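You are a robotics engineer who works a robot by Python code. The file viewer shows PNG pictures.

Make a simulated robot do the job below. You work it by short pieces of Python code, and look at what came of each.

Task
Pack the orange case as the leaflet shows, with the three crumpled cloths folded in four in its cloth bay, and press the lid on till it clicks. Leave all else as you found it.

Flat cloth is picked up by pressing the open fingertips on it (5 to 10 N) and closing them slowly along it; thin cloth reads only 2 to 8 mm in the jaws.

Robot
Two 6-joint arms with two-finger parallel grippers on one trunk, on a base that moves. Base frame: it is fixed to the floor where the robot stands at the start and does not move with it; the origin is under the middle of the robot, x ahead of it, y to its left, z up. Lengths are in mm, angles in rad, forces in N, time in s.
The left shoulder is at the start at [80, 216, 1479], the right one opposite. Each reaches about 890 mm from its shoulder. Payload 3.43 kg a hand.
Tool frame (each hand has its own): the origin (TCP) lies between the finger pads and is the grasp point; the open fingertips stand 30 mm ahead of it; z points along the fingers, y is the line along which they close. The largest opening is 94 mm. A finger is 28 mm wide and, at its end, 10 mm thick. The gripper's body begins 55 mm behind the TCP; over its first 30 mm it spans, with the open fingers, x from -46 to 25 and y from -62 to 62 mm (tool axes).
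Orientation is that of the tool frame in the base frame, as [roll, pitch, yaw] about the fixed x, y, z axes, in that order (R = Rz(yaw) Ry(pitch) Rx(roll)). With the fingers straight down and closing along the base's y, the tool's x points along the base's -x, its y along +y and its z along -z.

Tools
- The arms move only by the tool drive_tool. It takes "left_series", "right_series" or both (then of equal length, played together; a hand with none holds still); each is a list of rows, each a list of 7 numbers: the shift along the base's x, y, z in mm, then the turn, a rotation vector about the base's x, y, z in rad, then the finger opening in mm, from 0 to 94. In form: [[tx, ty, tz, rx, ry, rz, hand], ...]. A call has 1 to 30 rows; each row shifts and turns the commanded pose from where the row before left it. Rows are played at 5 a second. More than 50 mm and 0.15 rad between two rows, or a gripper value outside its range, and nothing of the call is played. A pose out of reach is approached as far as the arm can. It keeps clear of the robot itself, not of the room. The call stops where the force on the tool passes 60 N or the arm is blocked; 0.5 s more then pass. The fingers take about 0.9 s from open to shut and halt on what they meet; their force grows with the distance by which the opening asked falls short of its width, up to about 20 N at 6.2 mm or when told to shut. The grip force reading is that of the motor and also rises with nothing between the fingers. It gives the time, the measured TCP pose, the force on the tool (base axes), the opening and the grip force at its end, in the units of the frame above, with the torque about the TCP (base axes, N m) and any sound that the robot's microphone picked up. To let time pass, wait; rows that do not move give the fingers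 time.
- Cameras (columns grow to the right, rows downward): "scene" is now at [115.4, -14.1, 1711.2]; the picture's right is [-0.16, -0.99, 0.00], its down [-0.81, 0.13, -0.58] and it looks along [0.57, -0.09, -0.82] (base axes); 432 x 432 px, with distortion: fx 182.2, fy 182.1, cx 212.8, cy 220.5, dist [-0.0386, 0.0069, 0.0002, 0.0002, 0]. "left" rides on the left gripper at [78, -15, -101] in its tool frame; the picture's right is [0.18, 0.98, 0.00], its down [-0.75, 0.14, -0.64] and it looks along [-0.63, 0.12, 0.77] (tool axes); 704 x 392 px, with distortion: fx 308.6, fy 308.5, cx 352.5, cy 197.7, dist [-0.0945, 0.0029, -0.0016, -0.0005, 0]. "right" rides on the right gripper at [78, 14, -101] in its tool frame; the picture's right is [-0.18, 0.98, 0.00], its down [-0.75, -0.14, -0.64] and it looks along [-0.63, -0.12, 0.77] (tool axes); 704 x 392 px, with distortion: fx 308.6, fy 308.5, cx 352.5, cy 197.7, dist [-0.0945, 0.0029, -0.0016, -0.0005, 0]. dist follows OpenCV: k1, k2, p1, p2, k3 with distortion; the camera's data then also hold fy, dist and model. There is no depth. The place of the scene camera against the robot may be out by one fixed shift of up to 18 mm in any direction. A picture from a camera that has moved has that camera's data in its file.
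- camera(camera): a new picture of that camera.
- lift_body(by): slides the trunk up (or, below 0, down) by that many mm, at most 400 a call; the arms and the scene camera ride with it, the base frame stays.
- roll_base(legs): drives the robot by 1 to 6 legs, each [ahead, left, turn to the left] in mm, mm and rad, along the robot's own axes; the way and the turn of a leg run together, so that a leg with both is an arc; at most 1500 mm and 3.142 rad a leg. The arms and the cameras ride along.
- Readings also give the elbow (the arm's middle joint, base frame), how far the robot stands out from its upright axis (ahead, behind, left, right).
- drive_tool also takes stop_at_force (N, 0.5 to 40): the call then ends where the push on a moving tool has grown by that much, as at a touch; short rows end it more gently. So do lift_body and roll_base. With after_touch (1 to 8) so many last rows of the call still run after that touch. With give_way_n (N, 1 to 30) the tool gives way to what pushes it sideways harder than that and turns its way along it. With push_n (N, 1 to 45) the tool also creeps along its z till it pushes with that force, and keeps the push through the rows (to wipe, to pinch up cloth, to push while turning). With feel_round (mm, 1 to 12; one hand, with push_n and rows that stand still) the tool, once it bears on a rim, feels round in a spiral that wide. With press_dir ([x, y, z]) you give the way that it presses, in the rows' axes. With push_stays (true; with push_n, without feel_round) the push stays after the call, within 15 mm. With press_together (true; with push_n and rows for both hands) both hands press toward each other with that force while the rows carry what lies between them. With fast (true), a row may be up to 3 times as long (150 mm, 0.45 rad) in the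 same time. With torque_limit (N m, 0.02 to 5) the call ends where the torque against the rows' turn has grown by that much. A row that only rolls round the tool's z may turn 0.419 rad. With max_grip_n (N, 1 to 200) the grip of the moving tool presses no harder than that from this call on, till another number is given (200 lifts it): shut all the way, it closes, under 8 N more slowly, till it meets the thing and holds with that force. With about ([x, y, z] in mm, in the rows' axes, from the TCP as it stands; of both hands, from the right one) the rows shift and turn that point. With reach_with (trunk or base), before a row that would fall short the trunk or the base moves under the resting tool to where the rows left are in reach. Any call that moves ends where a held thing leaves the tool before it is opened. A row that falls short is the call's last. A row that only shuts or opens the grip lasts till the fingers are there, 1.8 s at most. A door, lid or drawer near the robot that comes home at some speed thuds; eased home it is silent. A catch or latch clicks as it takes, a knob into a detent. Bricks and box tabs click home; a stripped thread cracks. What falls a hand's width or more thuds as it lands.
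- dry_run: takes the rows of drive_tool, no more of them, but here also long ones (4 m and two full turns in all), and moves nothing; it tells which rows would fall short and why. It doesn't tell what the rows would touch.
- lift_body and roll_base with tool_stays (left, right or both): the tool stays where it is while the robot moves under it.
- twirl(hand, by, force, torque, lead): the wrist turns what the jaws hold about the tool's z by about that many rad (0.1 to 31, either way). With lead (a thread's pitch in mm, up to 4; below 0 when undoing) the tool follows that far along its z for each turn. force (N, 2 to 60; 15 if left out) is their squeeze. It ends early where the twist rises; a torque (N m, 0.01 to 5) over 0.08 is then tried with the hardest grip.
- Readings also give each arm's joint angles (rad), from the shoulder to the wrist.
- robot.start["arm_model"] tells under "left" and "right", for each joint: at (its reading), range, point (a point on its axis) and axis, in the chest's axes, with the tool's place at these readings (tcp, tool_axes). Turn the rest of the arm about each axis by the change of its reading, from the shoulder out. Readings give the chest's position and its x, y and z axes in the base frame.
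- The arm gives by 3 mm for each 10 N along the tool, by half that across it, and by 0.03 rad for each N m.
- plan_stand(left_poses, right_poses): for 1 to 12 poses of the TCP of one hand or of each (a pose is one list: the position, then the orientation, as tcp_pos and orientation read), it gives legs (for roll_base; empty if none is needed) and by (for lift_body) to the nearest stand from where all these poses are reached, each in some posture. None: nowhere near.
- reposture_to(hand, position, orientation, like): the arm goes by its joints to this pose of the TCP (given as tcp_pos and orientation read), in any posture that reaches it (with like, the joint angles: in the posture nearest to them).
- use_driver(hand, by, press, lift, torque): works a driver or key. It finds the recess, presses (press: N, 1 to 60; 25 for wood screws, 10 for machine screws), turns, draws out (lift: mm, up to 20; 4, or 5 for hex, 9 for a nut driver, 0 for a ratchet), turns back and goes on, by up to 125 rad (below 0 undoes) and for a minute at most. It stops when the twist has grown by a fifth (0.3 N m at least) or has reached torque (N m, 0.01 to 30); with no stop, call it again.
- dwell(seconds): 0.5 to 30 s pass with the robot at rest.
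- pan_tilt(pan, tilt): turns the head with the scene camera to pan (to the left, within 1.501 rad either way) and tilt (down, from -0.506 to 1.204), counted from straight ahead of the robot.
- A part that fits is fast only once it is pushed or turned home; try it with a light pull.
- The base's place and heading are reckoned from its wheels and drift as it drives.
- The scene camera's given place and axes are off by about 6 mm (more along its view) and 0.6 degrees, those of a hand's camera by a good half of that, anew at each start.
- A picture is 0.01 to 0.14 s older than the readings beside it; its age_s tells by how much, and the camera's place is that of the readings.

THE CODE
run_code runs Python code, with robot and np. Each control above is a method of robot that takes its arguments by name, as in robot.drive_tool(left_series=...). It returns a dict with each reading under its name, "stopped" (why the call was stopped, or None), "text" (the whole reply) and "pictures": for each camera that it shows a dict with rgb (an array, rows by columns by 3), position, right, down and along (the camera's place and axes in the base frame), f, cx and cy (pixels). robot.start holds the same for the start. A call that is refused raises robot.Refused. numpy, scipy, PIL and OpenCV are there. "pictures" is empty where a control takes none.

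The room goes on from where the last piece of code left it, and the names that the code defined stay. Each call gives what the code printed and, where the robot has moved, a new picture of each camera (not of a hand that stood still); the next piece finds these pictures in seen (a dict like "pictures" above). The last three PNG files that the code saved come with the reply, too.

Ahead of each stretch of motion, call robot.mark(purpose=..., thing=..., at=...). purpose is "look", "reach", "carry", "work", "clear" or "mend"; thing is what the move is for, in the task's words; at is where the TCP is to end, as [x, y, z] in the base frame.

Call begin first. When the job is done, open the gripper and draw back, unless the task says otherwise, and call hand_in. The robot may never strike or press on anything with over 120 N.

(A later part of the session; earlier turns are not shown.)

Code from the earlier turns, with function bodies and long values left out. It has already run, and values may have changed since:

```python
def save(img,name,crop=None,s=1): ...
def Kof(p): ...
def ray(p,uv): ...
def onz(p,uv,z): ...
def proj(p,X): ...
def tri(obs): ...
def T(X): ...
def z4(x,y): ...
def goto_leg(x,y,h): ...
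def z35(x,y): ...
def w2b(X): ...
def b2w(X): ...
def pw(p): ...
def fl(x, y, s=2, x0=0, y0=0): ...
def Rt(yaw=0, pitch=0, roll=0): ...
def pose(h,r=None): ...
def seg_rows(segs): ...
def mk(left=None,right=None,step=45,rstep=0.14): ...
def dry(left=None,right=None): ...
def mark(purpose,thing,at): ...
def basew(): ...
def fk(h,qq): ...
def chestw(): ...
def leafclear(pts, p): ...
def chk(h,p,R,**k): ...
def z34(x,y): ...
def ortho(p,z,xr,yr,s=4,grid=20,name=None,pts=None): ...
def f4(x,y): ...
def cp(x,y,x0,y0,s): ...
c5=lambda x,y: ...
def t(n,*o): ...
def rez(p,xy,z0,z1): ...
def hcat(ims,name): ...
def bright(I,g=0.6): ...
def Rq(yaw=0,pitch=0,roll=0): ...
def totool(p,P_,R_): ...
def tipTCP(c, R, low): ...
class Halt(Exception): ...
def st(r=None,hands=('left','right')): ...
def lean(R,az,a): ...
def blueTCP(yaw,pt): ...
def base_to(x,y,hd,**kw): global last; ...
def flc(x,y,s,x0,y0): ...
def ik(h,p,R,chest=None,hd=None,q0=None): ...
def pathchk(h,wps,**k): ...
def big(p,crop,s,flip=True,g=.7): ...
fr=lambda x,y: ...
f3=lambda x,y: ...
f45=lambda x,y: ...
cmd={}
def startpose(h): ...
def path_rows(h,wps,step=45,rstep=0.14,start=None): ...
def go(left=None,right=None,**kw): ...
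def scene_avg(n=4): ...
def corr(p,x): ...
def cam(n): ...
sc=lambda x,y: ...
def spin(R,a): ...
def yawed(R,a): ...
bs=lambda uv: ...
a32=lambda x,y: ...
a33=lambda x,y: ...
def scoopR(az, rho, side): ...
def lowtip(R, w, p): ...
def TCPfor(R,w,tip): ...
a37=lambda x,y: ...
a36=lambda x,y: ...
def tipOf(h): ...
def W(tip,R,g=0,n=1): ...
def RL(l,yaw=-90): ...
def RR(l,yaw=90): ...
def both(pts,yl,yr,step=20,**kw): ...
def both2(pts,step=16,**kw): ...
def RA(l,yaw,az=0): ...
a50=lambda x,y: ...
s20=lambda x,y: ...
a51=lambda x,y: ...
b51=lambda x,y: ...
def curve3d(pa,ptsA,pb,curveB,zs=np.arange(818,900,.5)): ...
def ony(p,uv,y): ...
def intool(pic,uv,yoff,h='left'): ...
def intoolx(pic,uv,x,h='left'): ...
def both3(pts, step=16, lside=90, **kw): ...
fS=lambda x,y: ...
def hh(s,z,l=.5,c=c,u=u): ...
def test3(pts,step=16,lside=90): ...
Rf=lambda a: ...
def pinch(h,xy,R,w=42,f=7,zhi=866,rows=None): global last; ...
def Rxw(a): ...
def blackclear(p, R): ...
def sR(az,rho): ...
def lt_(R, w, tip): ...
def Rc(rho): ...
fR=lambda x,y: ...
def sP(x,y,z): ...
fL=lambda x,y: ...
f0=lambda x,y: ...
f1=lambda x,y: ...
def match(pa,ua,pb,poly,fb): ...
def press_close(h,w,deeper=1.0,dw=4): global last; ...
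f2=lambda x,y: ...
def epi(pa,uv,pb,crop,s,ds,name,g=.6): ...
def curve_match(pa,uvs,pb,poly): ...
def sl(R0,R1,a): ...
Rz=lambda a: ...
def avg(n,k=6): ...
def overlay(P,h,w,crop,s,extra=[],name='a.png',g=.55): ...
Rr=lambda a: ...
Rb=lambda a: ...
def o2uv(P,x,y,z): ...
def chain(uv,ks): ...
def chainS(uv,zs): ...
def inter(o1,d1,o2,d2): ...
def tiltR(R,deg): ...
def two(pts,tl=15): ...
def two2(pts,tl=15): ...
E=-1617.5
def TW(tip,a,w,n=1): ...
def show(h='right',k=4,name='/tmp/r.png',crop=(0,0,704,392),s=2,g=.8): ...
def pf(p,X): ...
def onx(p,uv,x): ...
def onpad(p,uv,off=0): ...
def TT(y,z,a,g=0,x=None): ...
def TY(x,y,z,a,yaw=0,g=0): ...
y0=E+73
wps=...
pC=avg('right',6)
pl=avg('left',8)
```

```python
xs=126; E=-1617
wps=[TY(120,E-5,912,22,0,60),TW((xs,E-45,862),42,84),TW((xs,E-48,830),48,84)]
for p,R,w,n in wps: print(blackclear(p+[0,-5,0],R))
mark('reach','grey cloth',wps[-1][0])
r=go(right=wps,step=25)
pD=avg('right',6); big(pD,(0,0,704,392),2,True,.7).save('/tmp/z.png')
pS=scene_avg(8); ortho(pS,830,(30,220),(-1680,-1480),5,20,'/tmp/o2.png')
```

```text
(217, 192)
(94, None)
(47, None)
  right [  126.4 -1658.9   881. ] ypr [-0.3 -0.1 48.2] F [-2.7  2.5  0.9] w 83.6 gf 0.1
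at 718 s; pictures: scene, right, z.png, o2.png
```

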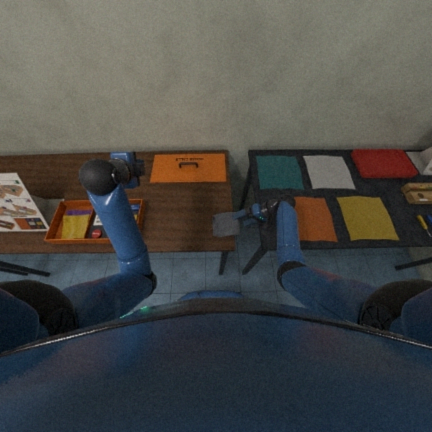

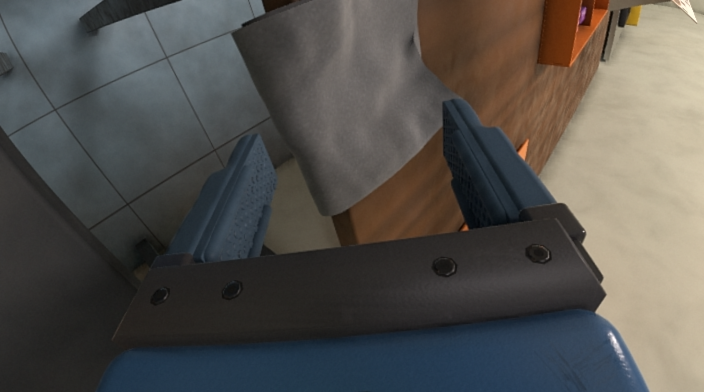

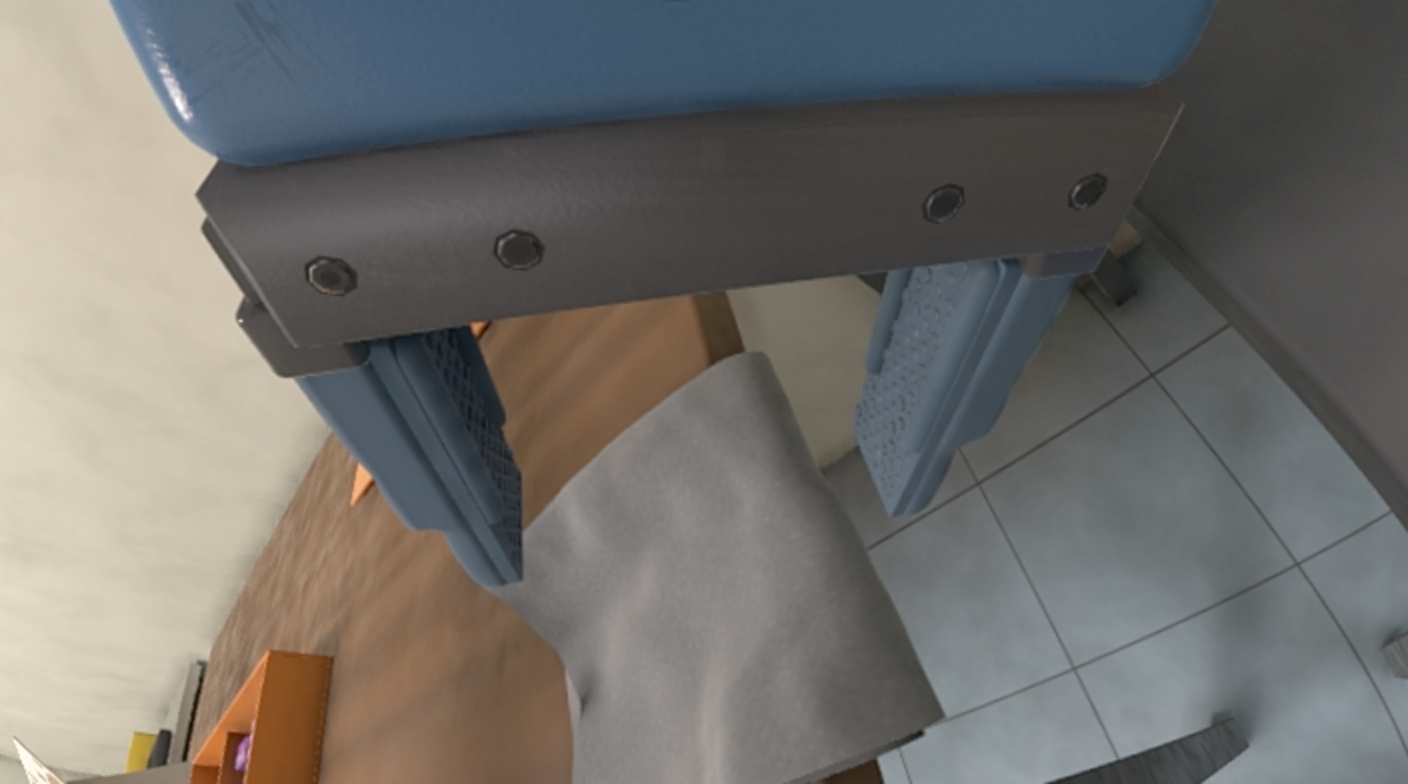

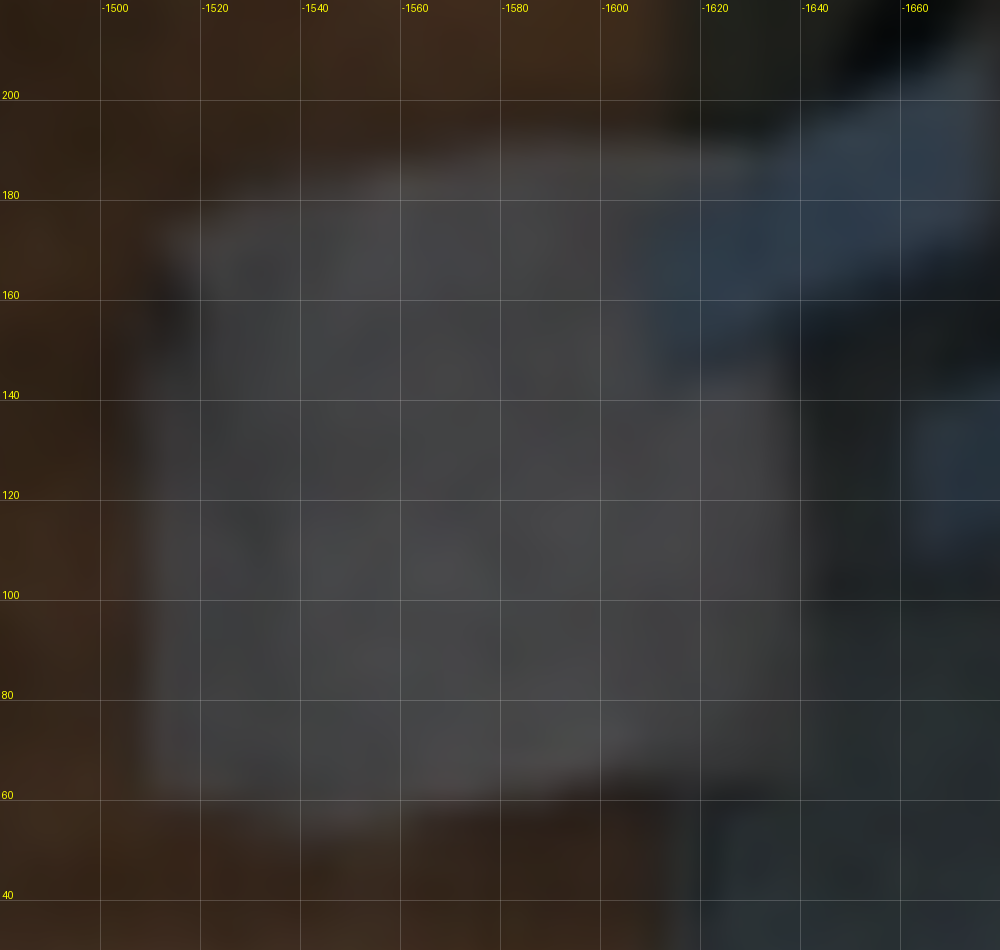

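```python
X,res=tri([(pC,fl(970,710)),(pD,fl(942,717))]); print(np.round(X),res)
X,res=tri([(pC,fl(852,430)),(pD,fl(765,355))]); print(np.round(X),res)
for a,b in ((942,717),(900,620),(865,550),(830,485),(800,425),(768,358)):
    d=ray(pD,fl(a,b))[0]; print([np.round(pD['position']+d*(y-pD['position'][1])/d[1]).tolist() for y in (-1644,-1640,-1636,-1632)])
for a,b in ((878,762),(885,783),(745,350),(727,295)):
    d=ray(pD,fl(a,b))[0]; print('low edge',np.round(pD['position']+d*(794-pD['position'][2])/d[2]))
for a,b in ((708,365),(693,298)):
    print('top edge',np.round(onz(pD,fl(a,b),821)))
```

```text
[   69. -1648.   809.] [np.float64(0.42447933311708164), np.float64(0.42447933311710884)]
[  192. -1639.   817.] [np.float64(0.9877694864608508), np.float64(0.9877694864610308)]
[[70.0, -1644.0, 801.0], [71.0, -1640.0, 793.0], [72.0, -1636.0, 785.0], [73.0, -1632.0, 778.0]]
[[95.0, -1644.0, 804.0], [97.0, -1640.0, 796.0], [99.0, -1636.0, 789.0], [102.0, -1632.0, 781.0]]
[[115.0, -1644.0, 809.0], [118.0, -1640.0, 801.0], [121.0, -1636.0, 794.0], [125.0, -1632.0, 786.0]]
[[135.0, -1644.0, 815.0], [139.0, -1640.0, 808.0], [143.0, -1636.0, 800.0], [148.0, -1632.0, 793.0]]
[[155.0, -1644.0, 820.0], [161.0, -1640.0, 812.0], [166.0, -1636.0, 805.0], [171.0, -1632.0, 798.0]]
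[[182.0, -1644.0, 824.0], [188.0, -1640.0, 817.0], [195.0, -1636.0, 811.0], [201.0, -1632.0, 804.0]]
low edge [   66. -1617.   794.]
low edge [   61. -1617.   794.]
low edge [  224. -1617.   794.]
low edge [  259. -1617.   794.]
top edge [  202. -1617.   821.]
top edge [  239. -1618.   821.]
at 718 s; pictures: none, as the robot has not moved
```

```python
wps=[TW((xs,E-46,802),46,84),TW((xs,E-32,787),46,84),TW((xs,E-16,782),51,84),TW((xs,E-4,783),56,84),
     TW((xs,E-4,796),56,80),TW((xs,E-4,808),56,68),TW((xs,E-4,816),56,52),TW((xs,E-4,821),56,38),TW((xs,E-4,824),56,22),TW((xs,E-4,826),56,8),TW((xs,E-4,827),56,0),TW((xs,E-4,827),56,0)]
print([blackclear(p+[0,-5,0],R)[0] for p,R,w,n in wps])
mark('reach','grey cloth',wps[-1][0])
r=go(right=wps,step=12)
pD=avg('right',6); big(pD,(200,60,560,392),3,True,.6).save('/tmp/z.png')
pS=scene_avg(8); ortho(pS,830,(30,220),(-1680,-1480),5,20,'/tmp/o2.png')
```

```text
[25, 24, 20, 17, 25, 30, 28, 25, 18, 12, 9, 9]
  right [  125.2 -1645.9   843.7] ypr [-0.3 -0.1 55.9] F [-3.   3.   1.7] w 6.4 gf 19.7
at 722 s; pictures: scene, right, z.png, o2.png
```

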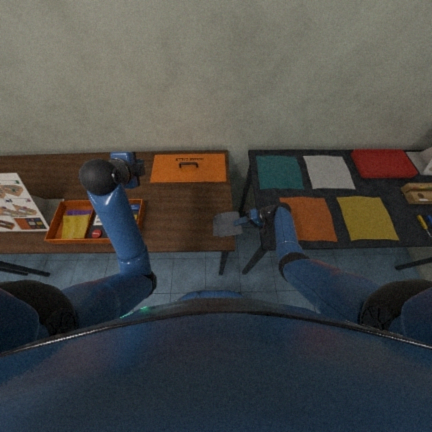

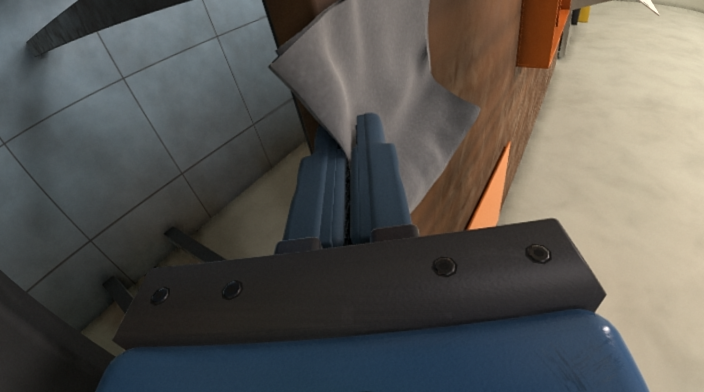

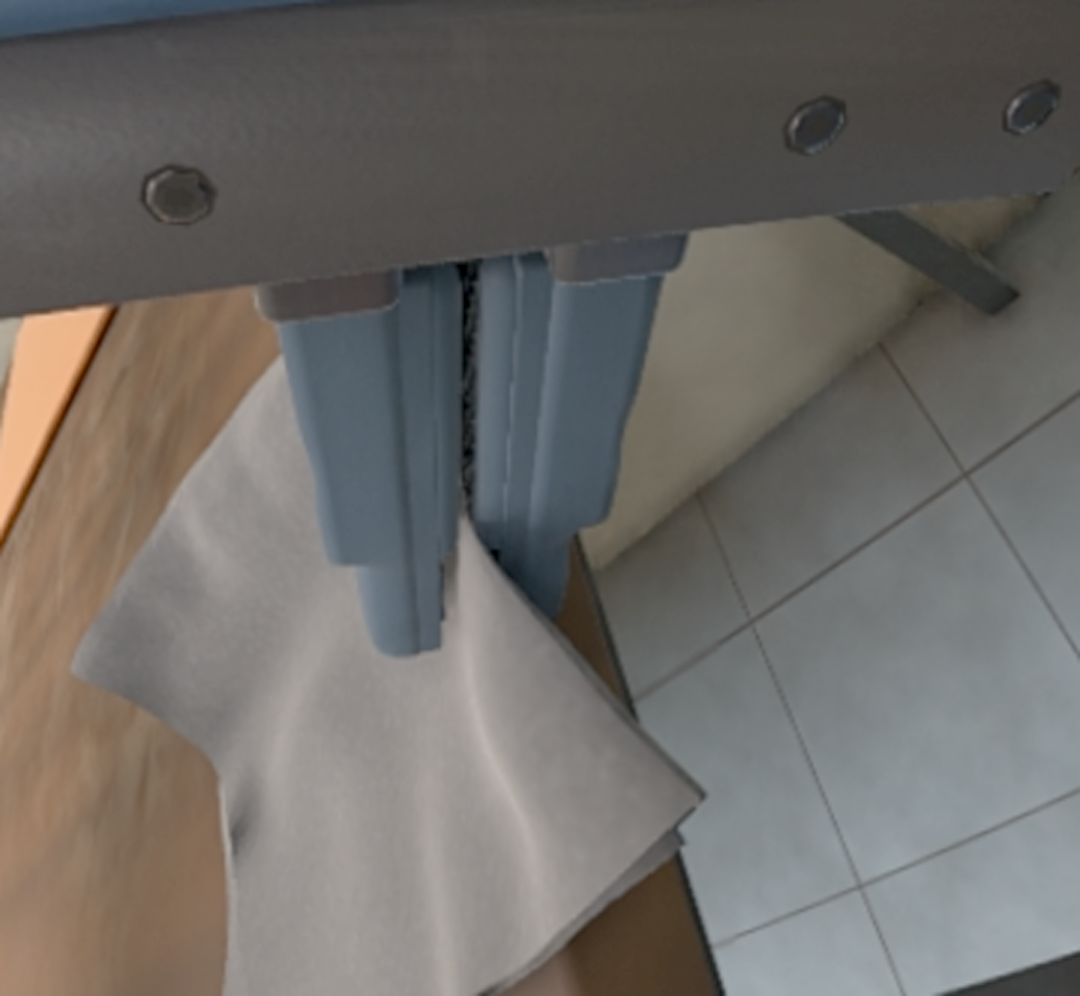

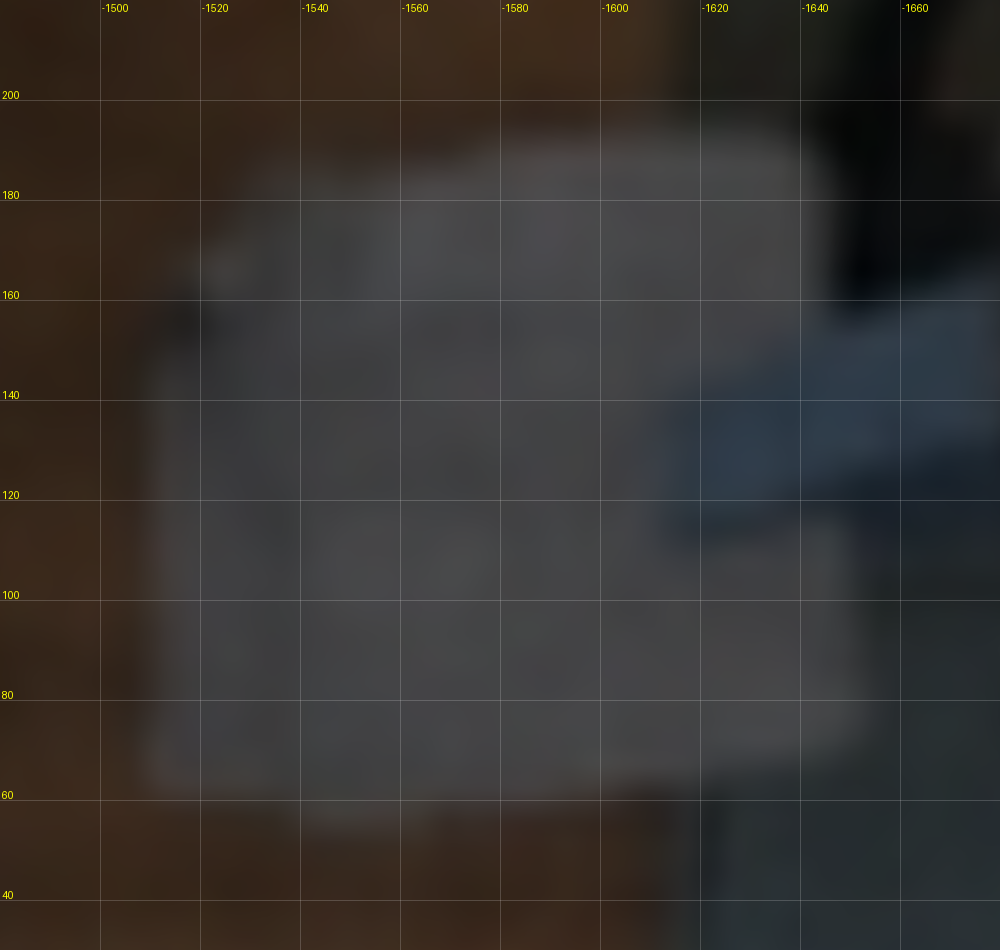

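```python
b=basew()
wps=[TY(126,E+2,850,56),TY(122,E+22,900,57),TY(100,E+42,960,58),TY(b[0]+432,b[1]-58,1018,58)]
pathchk('right',wps)
mark('carry','grey cloth',wps[-1][0])
r=go(right=wps,step=22)
pD=avg('right',6); big(pD,(0,0,704,392),2,True,.7).save('/tmp/z.png')
pl=avg('left',8); big(pl,(0,100,240,300),5,False,.7).save('/tmp/l.png')
SL0=scene_avg(12); ortho(SL0,829,(350,660),(-1640,-1120),2.5,20,'/tmp/o2.png')
```

```text
right [  125.2 -1639.9   866.7] maxerr 0.0 leaf 925 elbowz 1098 [0.18, 0.26, 0.0, 1.05, 0.95, -1.58, -0.32]
right [  121.2 -1620.2   916.3] maxerr 0.0 leaf 906 elbowz 1090 [0.14, 0.2, 0.0, 1.29, 0.98, -1.65, -0.15]
right [   99.2 -1600.5   975.8] maxerr 0.0 leaf 890 elbowz 1083 [0.1, 0.11, 0.0, 1.58, 1.02, -1.73, 0.05]
right [   59.7 -1594.6  1033.8] maxerr 0.0 leaf 890 elbowz 1077 [0.1, 0.02, 0.0, 1.88, 1.06, -1.83, 0.23]
  right [   58.8 -1594.1  1034.2] ypr [-0.1 -0.1 57.8] F [-0.4  1.6 -1.7] w 6.4 gf 19.4
at 725 s; pictures: scene, right, z.png, l.png, o2.png
```

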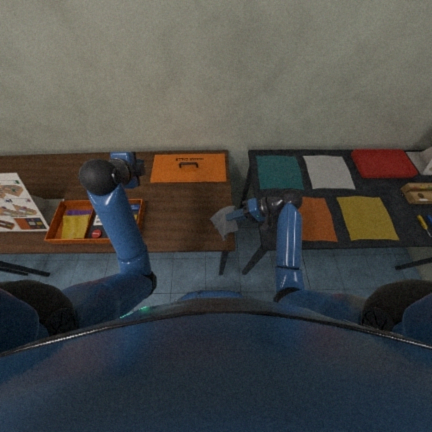

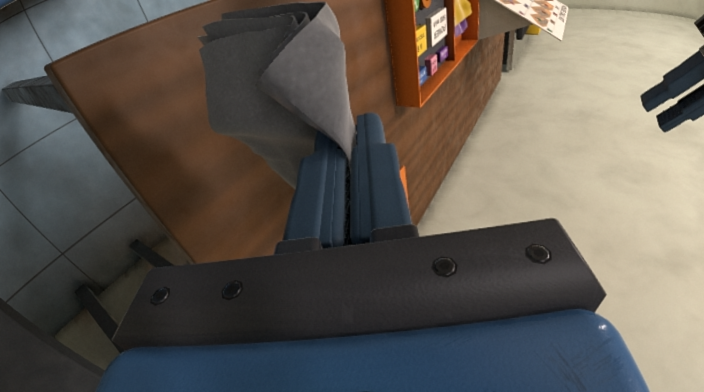

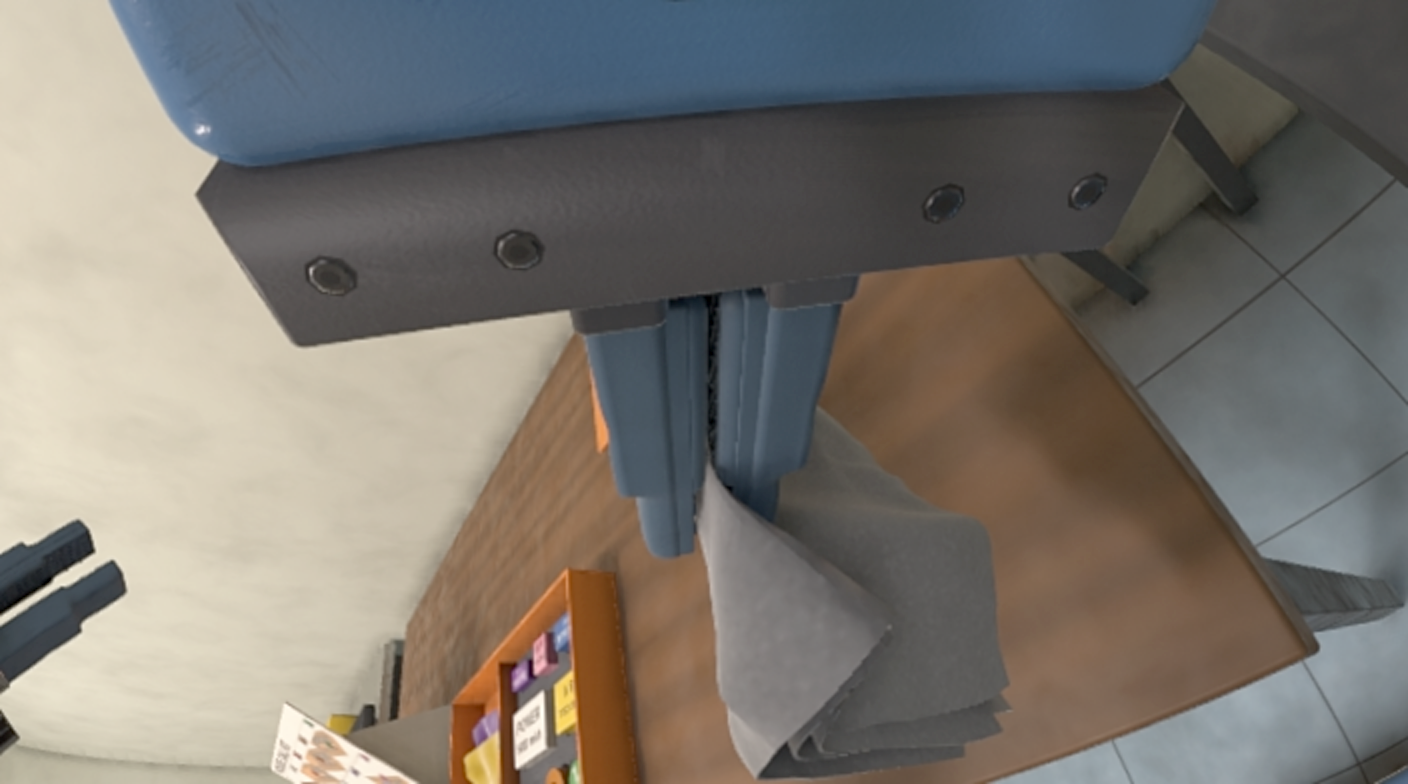

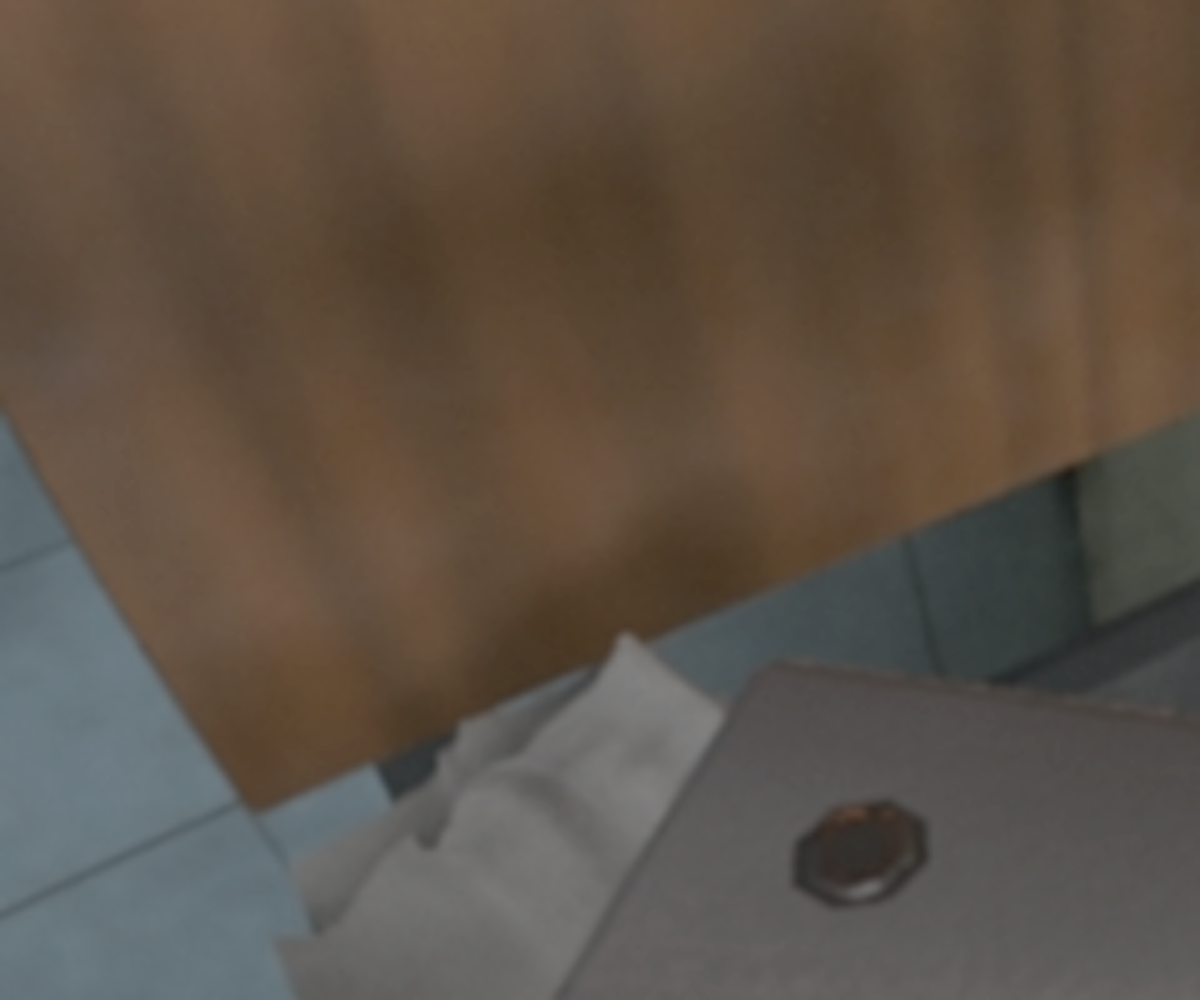

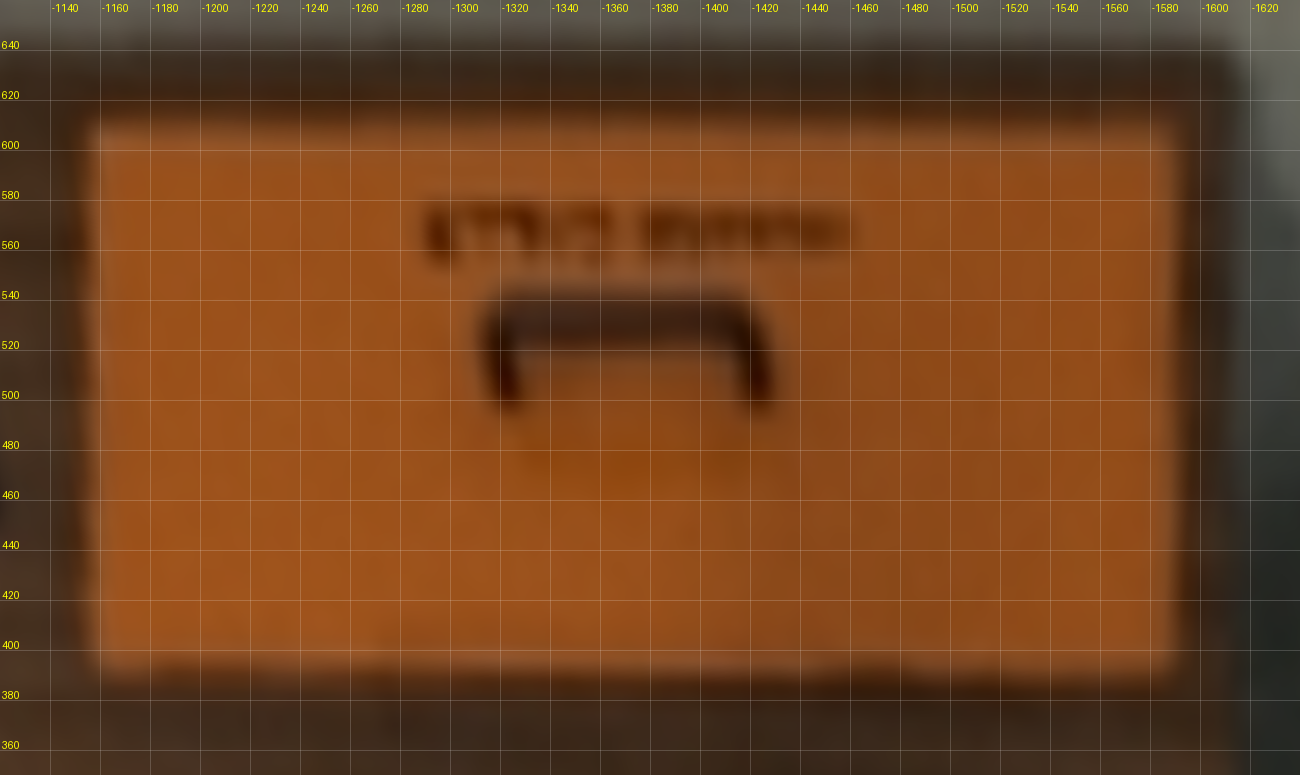

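```python
mark('carry','grey cloth',(140+25,-820,1034))
r=base_to(-267,-737,0.01); cmd.clear()
pD=avg('right',6); big(pD,(0,0,704,392),2,True,.7).save('/tmp/z.png')
pl=avg('left',8); big(pl,(0,0,704,392),2,False,.7).save('/tmp/l.png')
SB=scene_avg(10); ortho(SB,872,(0,300),(-1180,-680),2.6,20,'/tmp/o2.png')
```

```text
left [ 236.1 -487.9 1219.9] ypr [-88.2  -0.2  48.6] F [-1.5  0.9  0.2] w 19.8 gf 0.0
  right [ 163.4 -809.3 1034. ] ypr [ 1.6 -0.  57.9] F [-1.5  2.5  0.3] w 6.4 gf 20.4
base [-270.3 -743.6    0. ] (array([-269.8, -741.9, 1438.5]), np.float64(0.019247244855422785))
at 730 s; pictures: scene, right, left, z.png, l.png, o2.png
```

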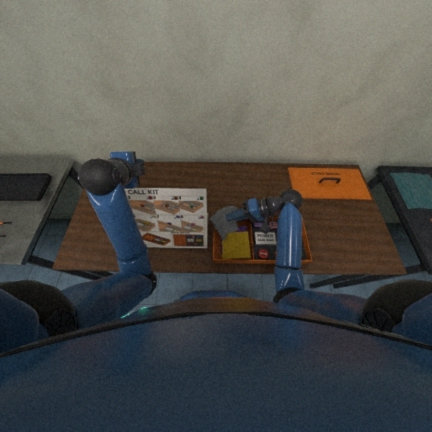

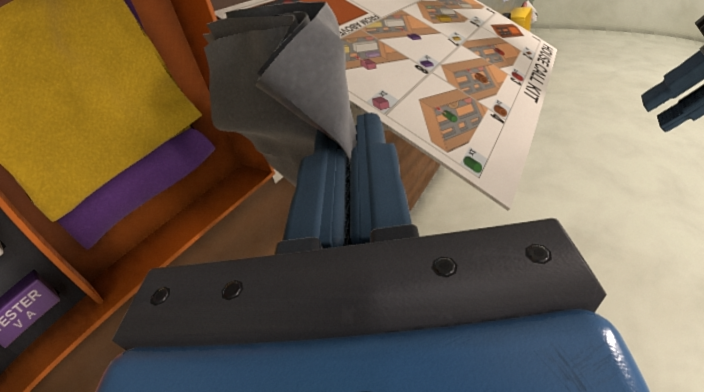

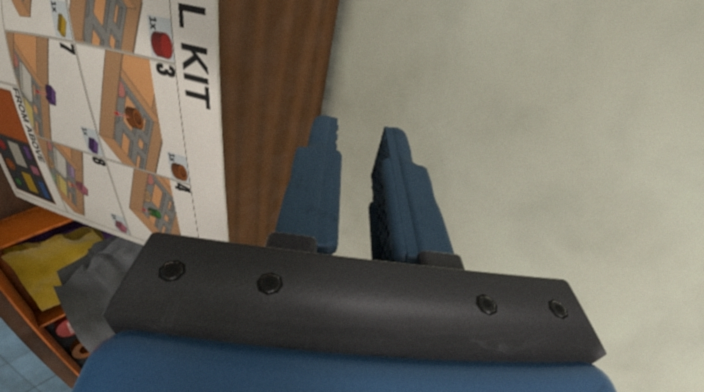

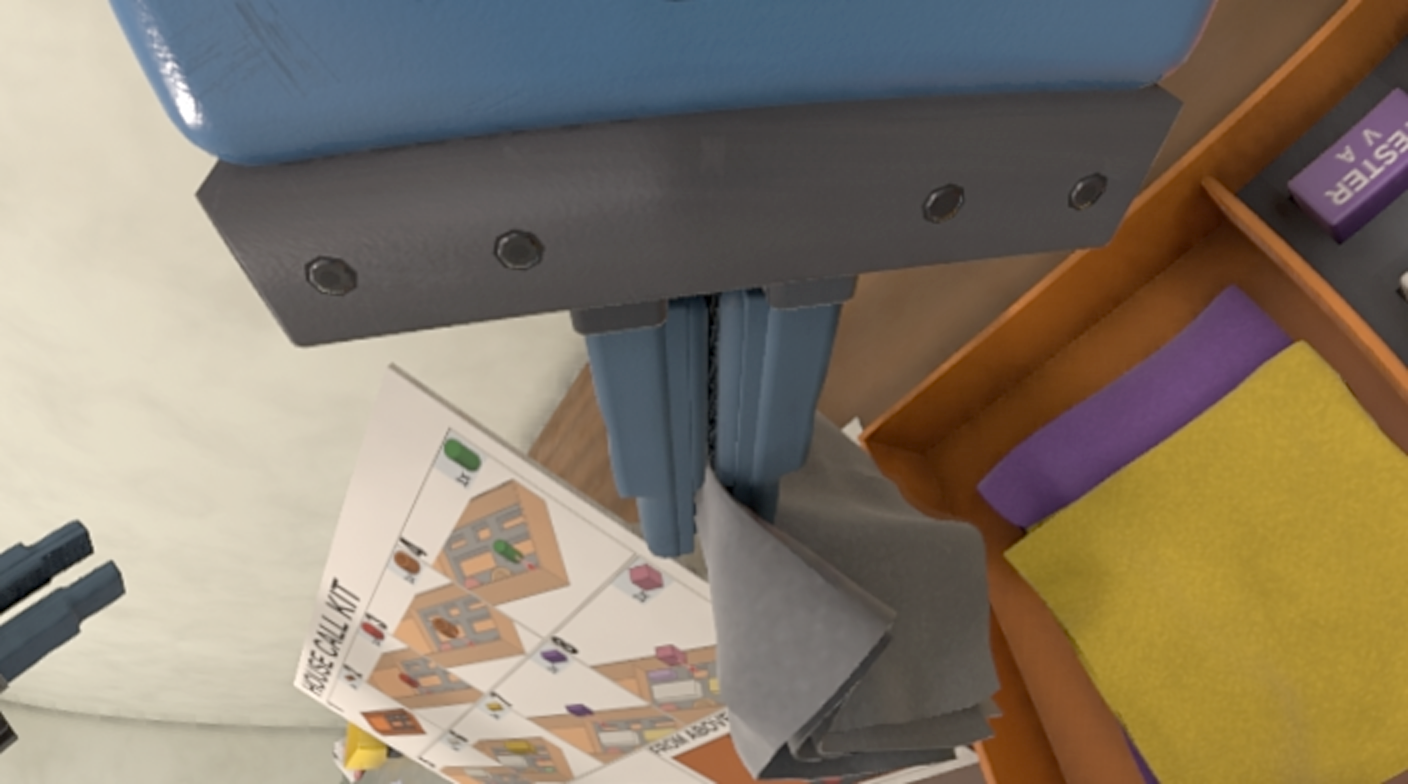

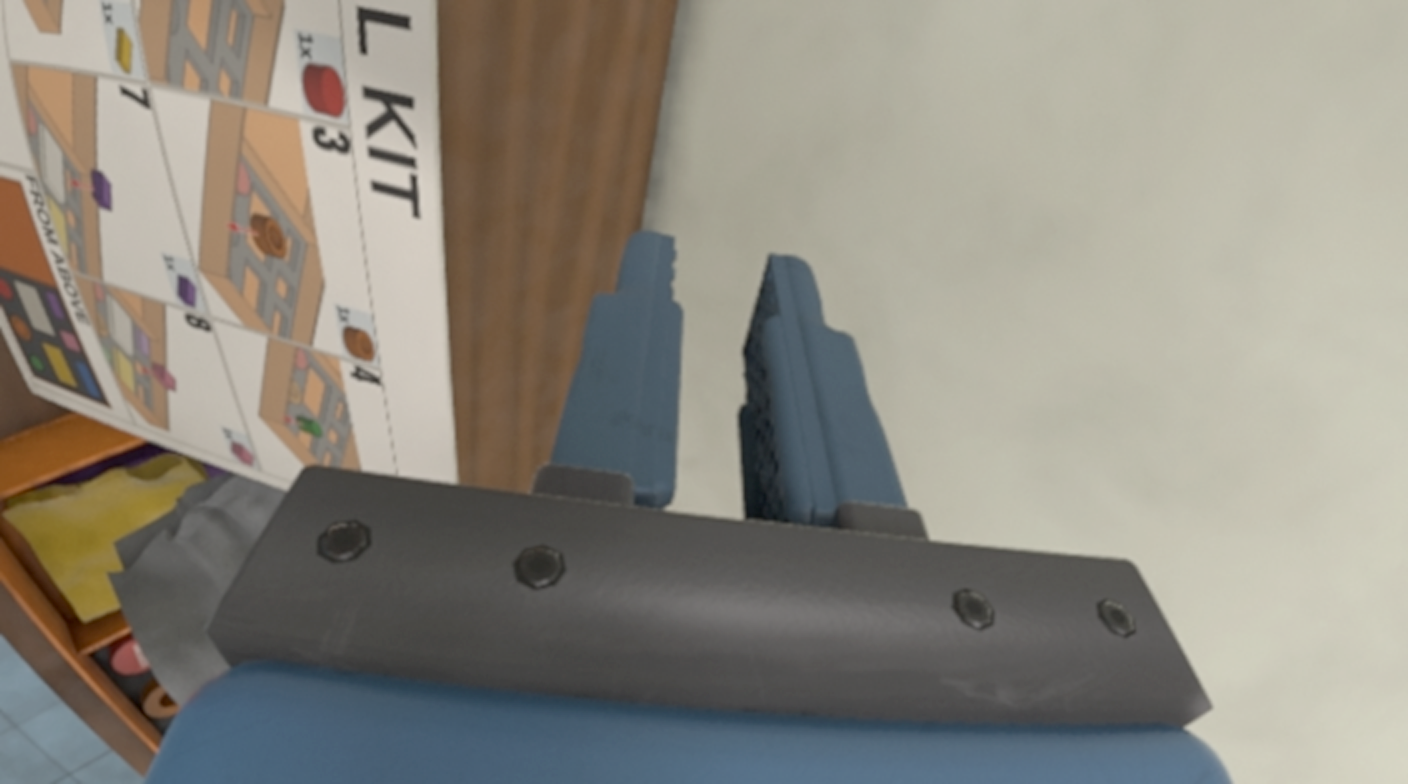

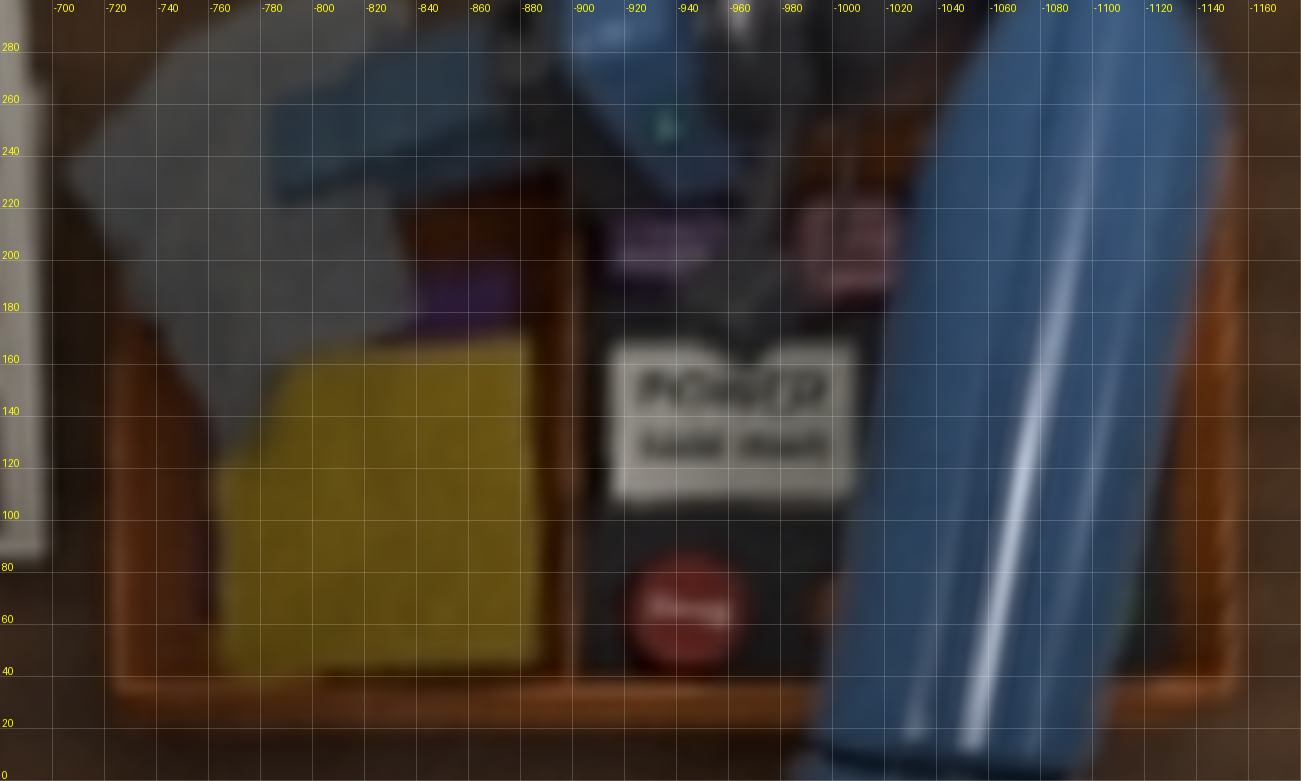

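```python
print('corner',np.round(onz(pD,fl(863,438),872)),'div',np.round(onz(pD,fl(1208,181),867)),np.round(onz(pD,fl(1405,385),867)),'leftwall',np.round(onz(pD,fl(985,780),872)), 'farwall',np.round(onz(pD,fl(1345,2),872)))
print('tip',np.round(tipOf('right')))
ortho(pD,840,(60,280),(-940,-700),4,20,'/tmp/o1.png')
big(SB,(195,190,275,270),12,False,.6).save('/tmp/s.png')
pD=avg('right',10); big(pD,(330,190,530,392),5,True,.6).save('/tmp/z.png')
```

```text
corner [ 244. -729.  872.] div [ 238. -904.  867.] [ 145. -904.  867.] leftwall [  91. -727.  872.] farwall [ 251. -977.  872.]
tip [ 163. -784. 1018.]
at 730 s; pictures: o1.png, s.png, z.png
```

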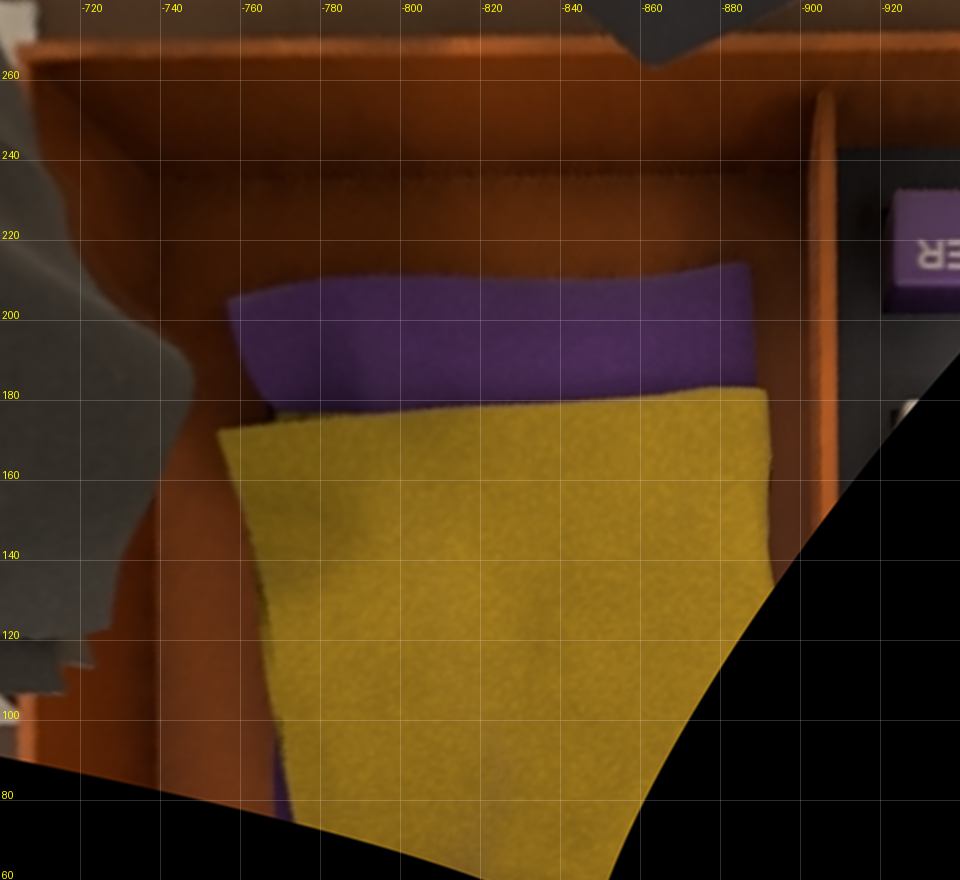

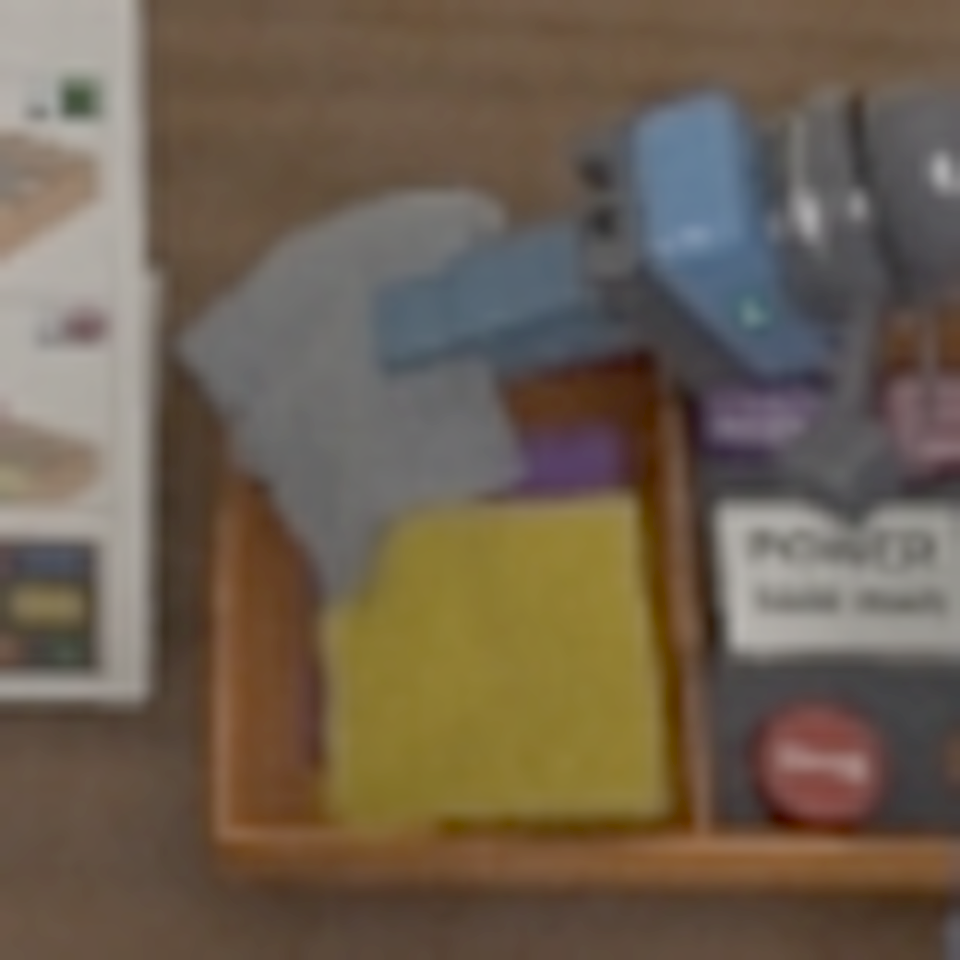

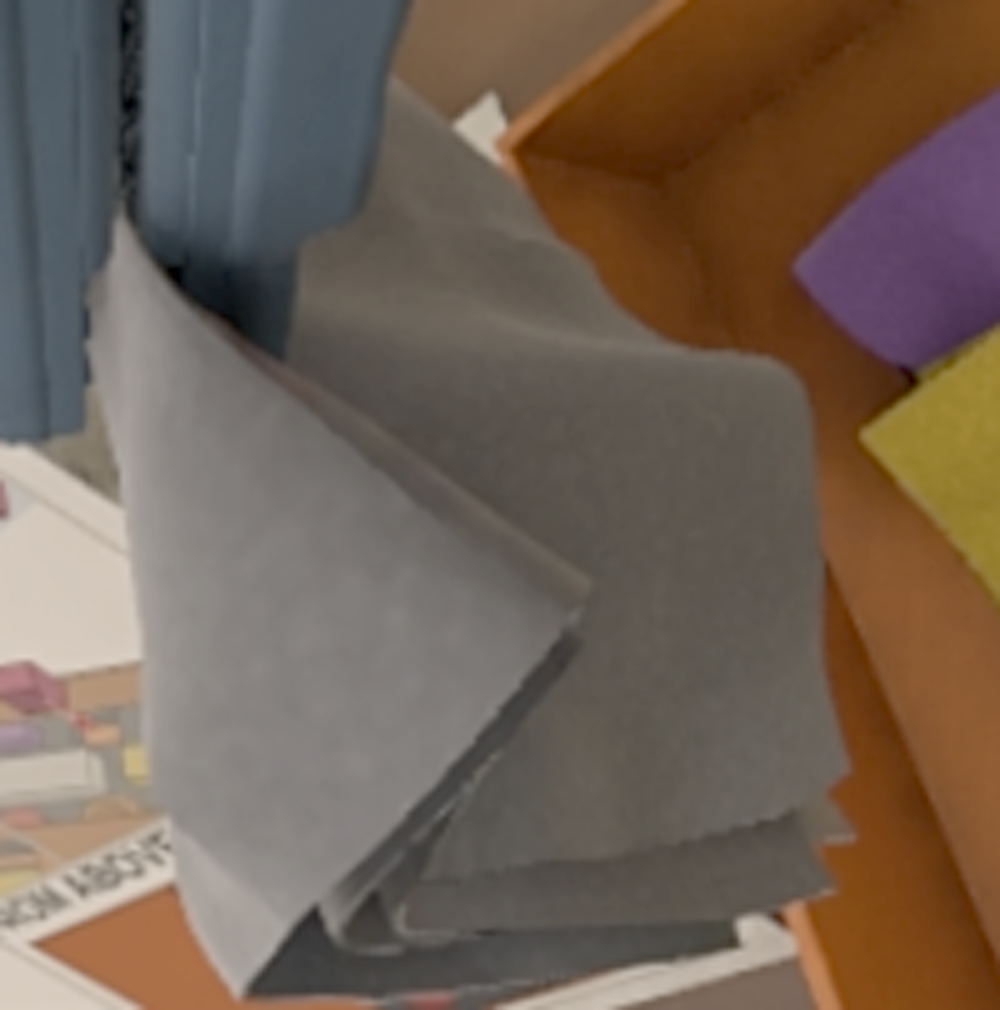

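```python
def TB(y,z,a,g=0,x=170): return W((x,y,z),Rz(1.2)@Rr(a),g)
wps=[TB(-788,997,47),TB(-778,974,38)]
pathchk('right',wps)
mark('carry','grey cloth',(170,-860,890))
r=go(right=wps,step=12)
pD=avg('right',6); big(pD,(200,60,704,392),2.6,True,.7).save('/tmp/z.png')
pl=avg('left',8); big(pl,(0,180,220,392),5,False,.7).save('/tmp/l.png')
SB=scene_avg(10); big(SB,(195,190,275,270),12,False,.6).save('/tmp/s.png')
```

```text
right [ 170.5 -809.9 1017.5] maxerr 0.0 leaf 104 elbowz 1077 [0.03, 0.04, 0.0, 1.9, 0.86, -1.84, 0.25]
right [ 170.4 -796.5  997.6] maxerr 0.0 leaf 88 elbowz 1078 [-0.07, 0.04, 0.0, 1.9, 0.69, -1.82, 0.29]
  right [ 170.1 -795.2  997.5] ypr [ 1.4 -0.2 37.8] F [-2.2 -0.1  1.1] w 6.4 gf 19.8
at 732 s; pictures: scene, right, z.png, l.png, s.png
```

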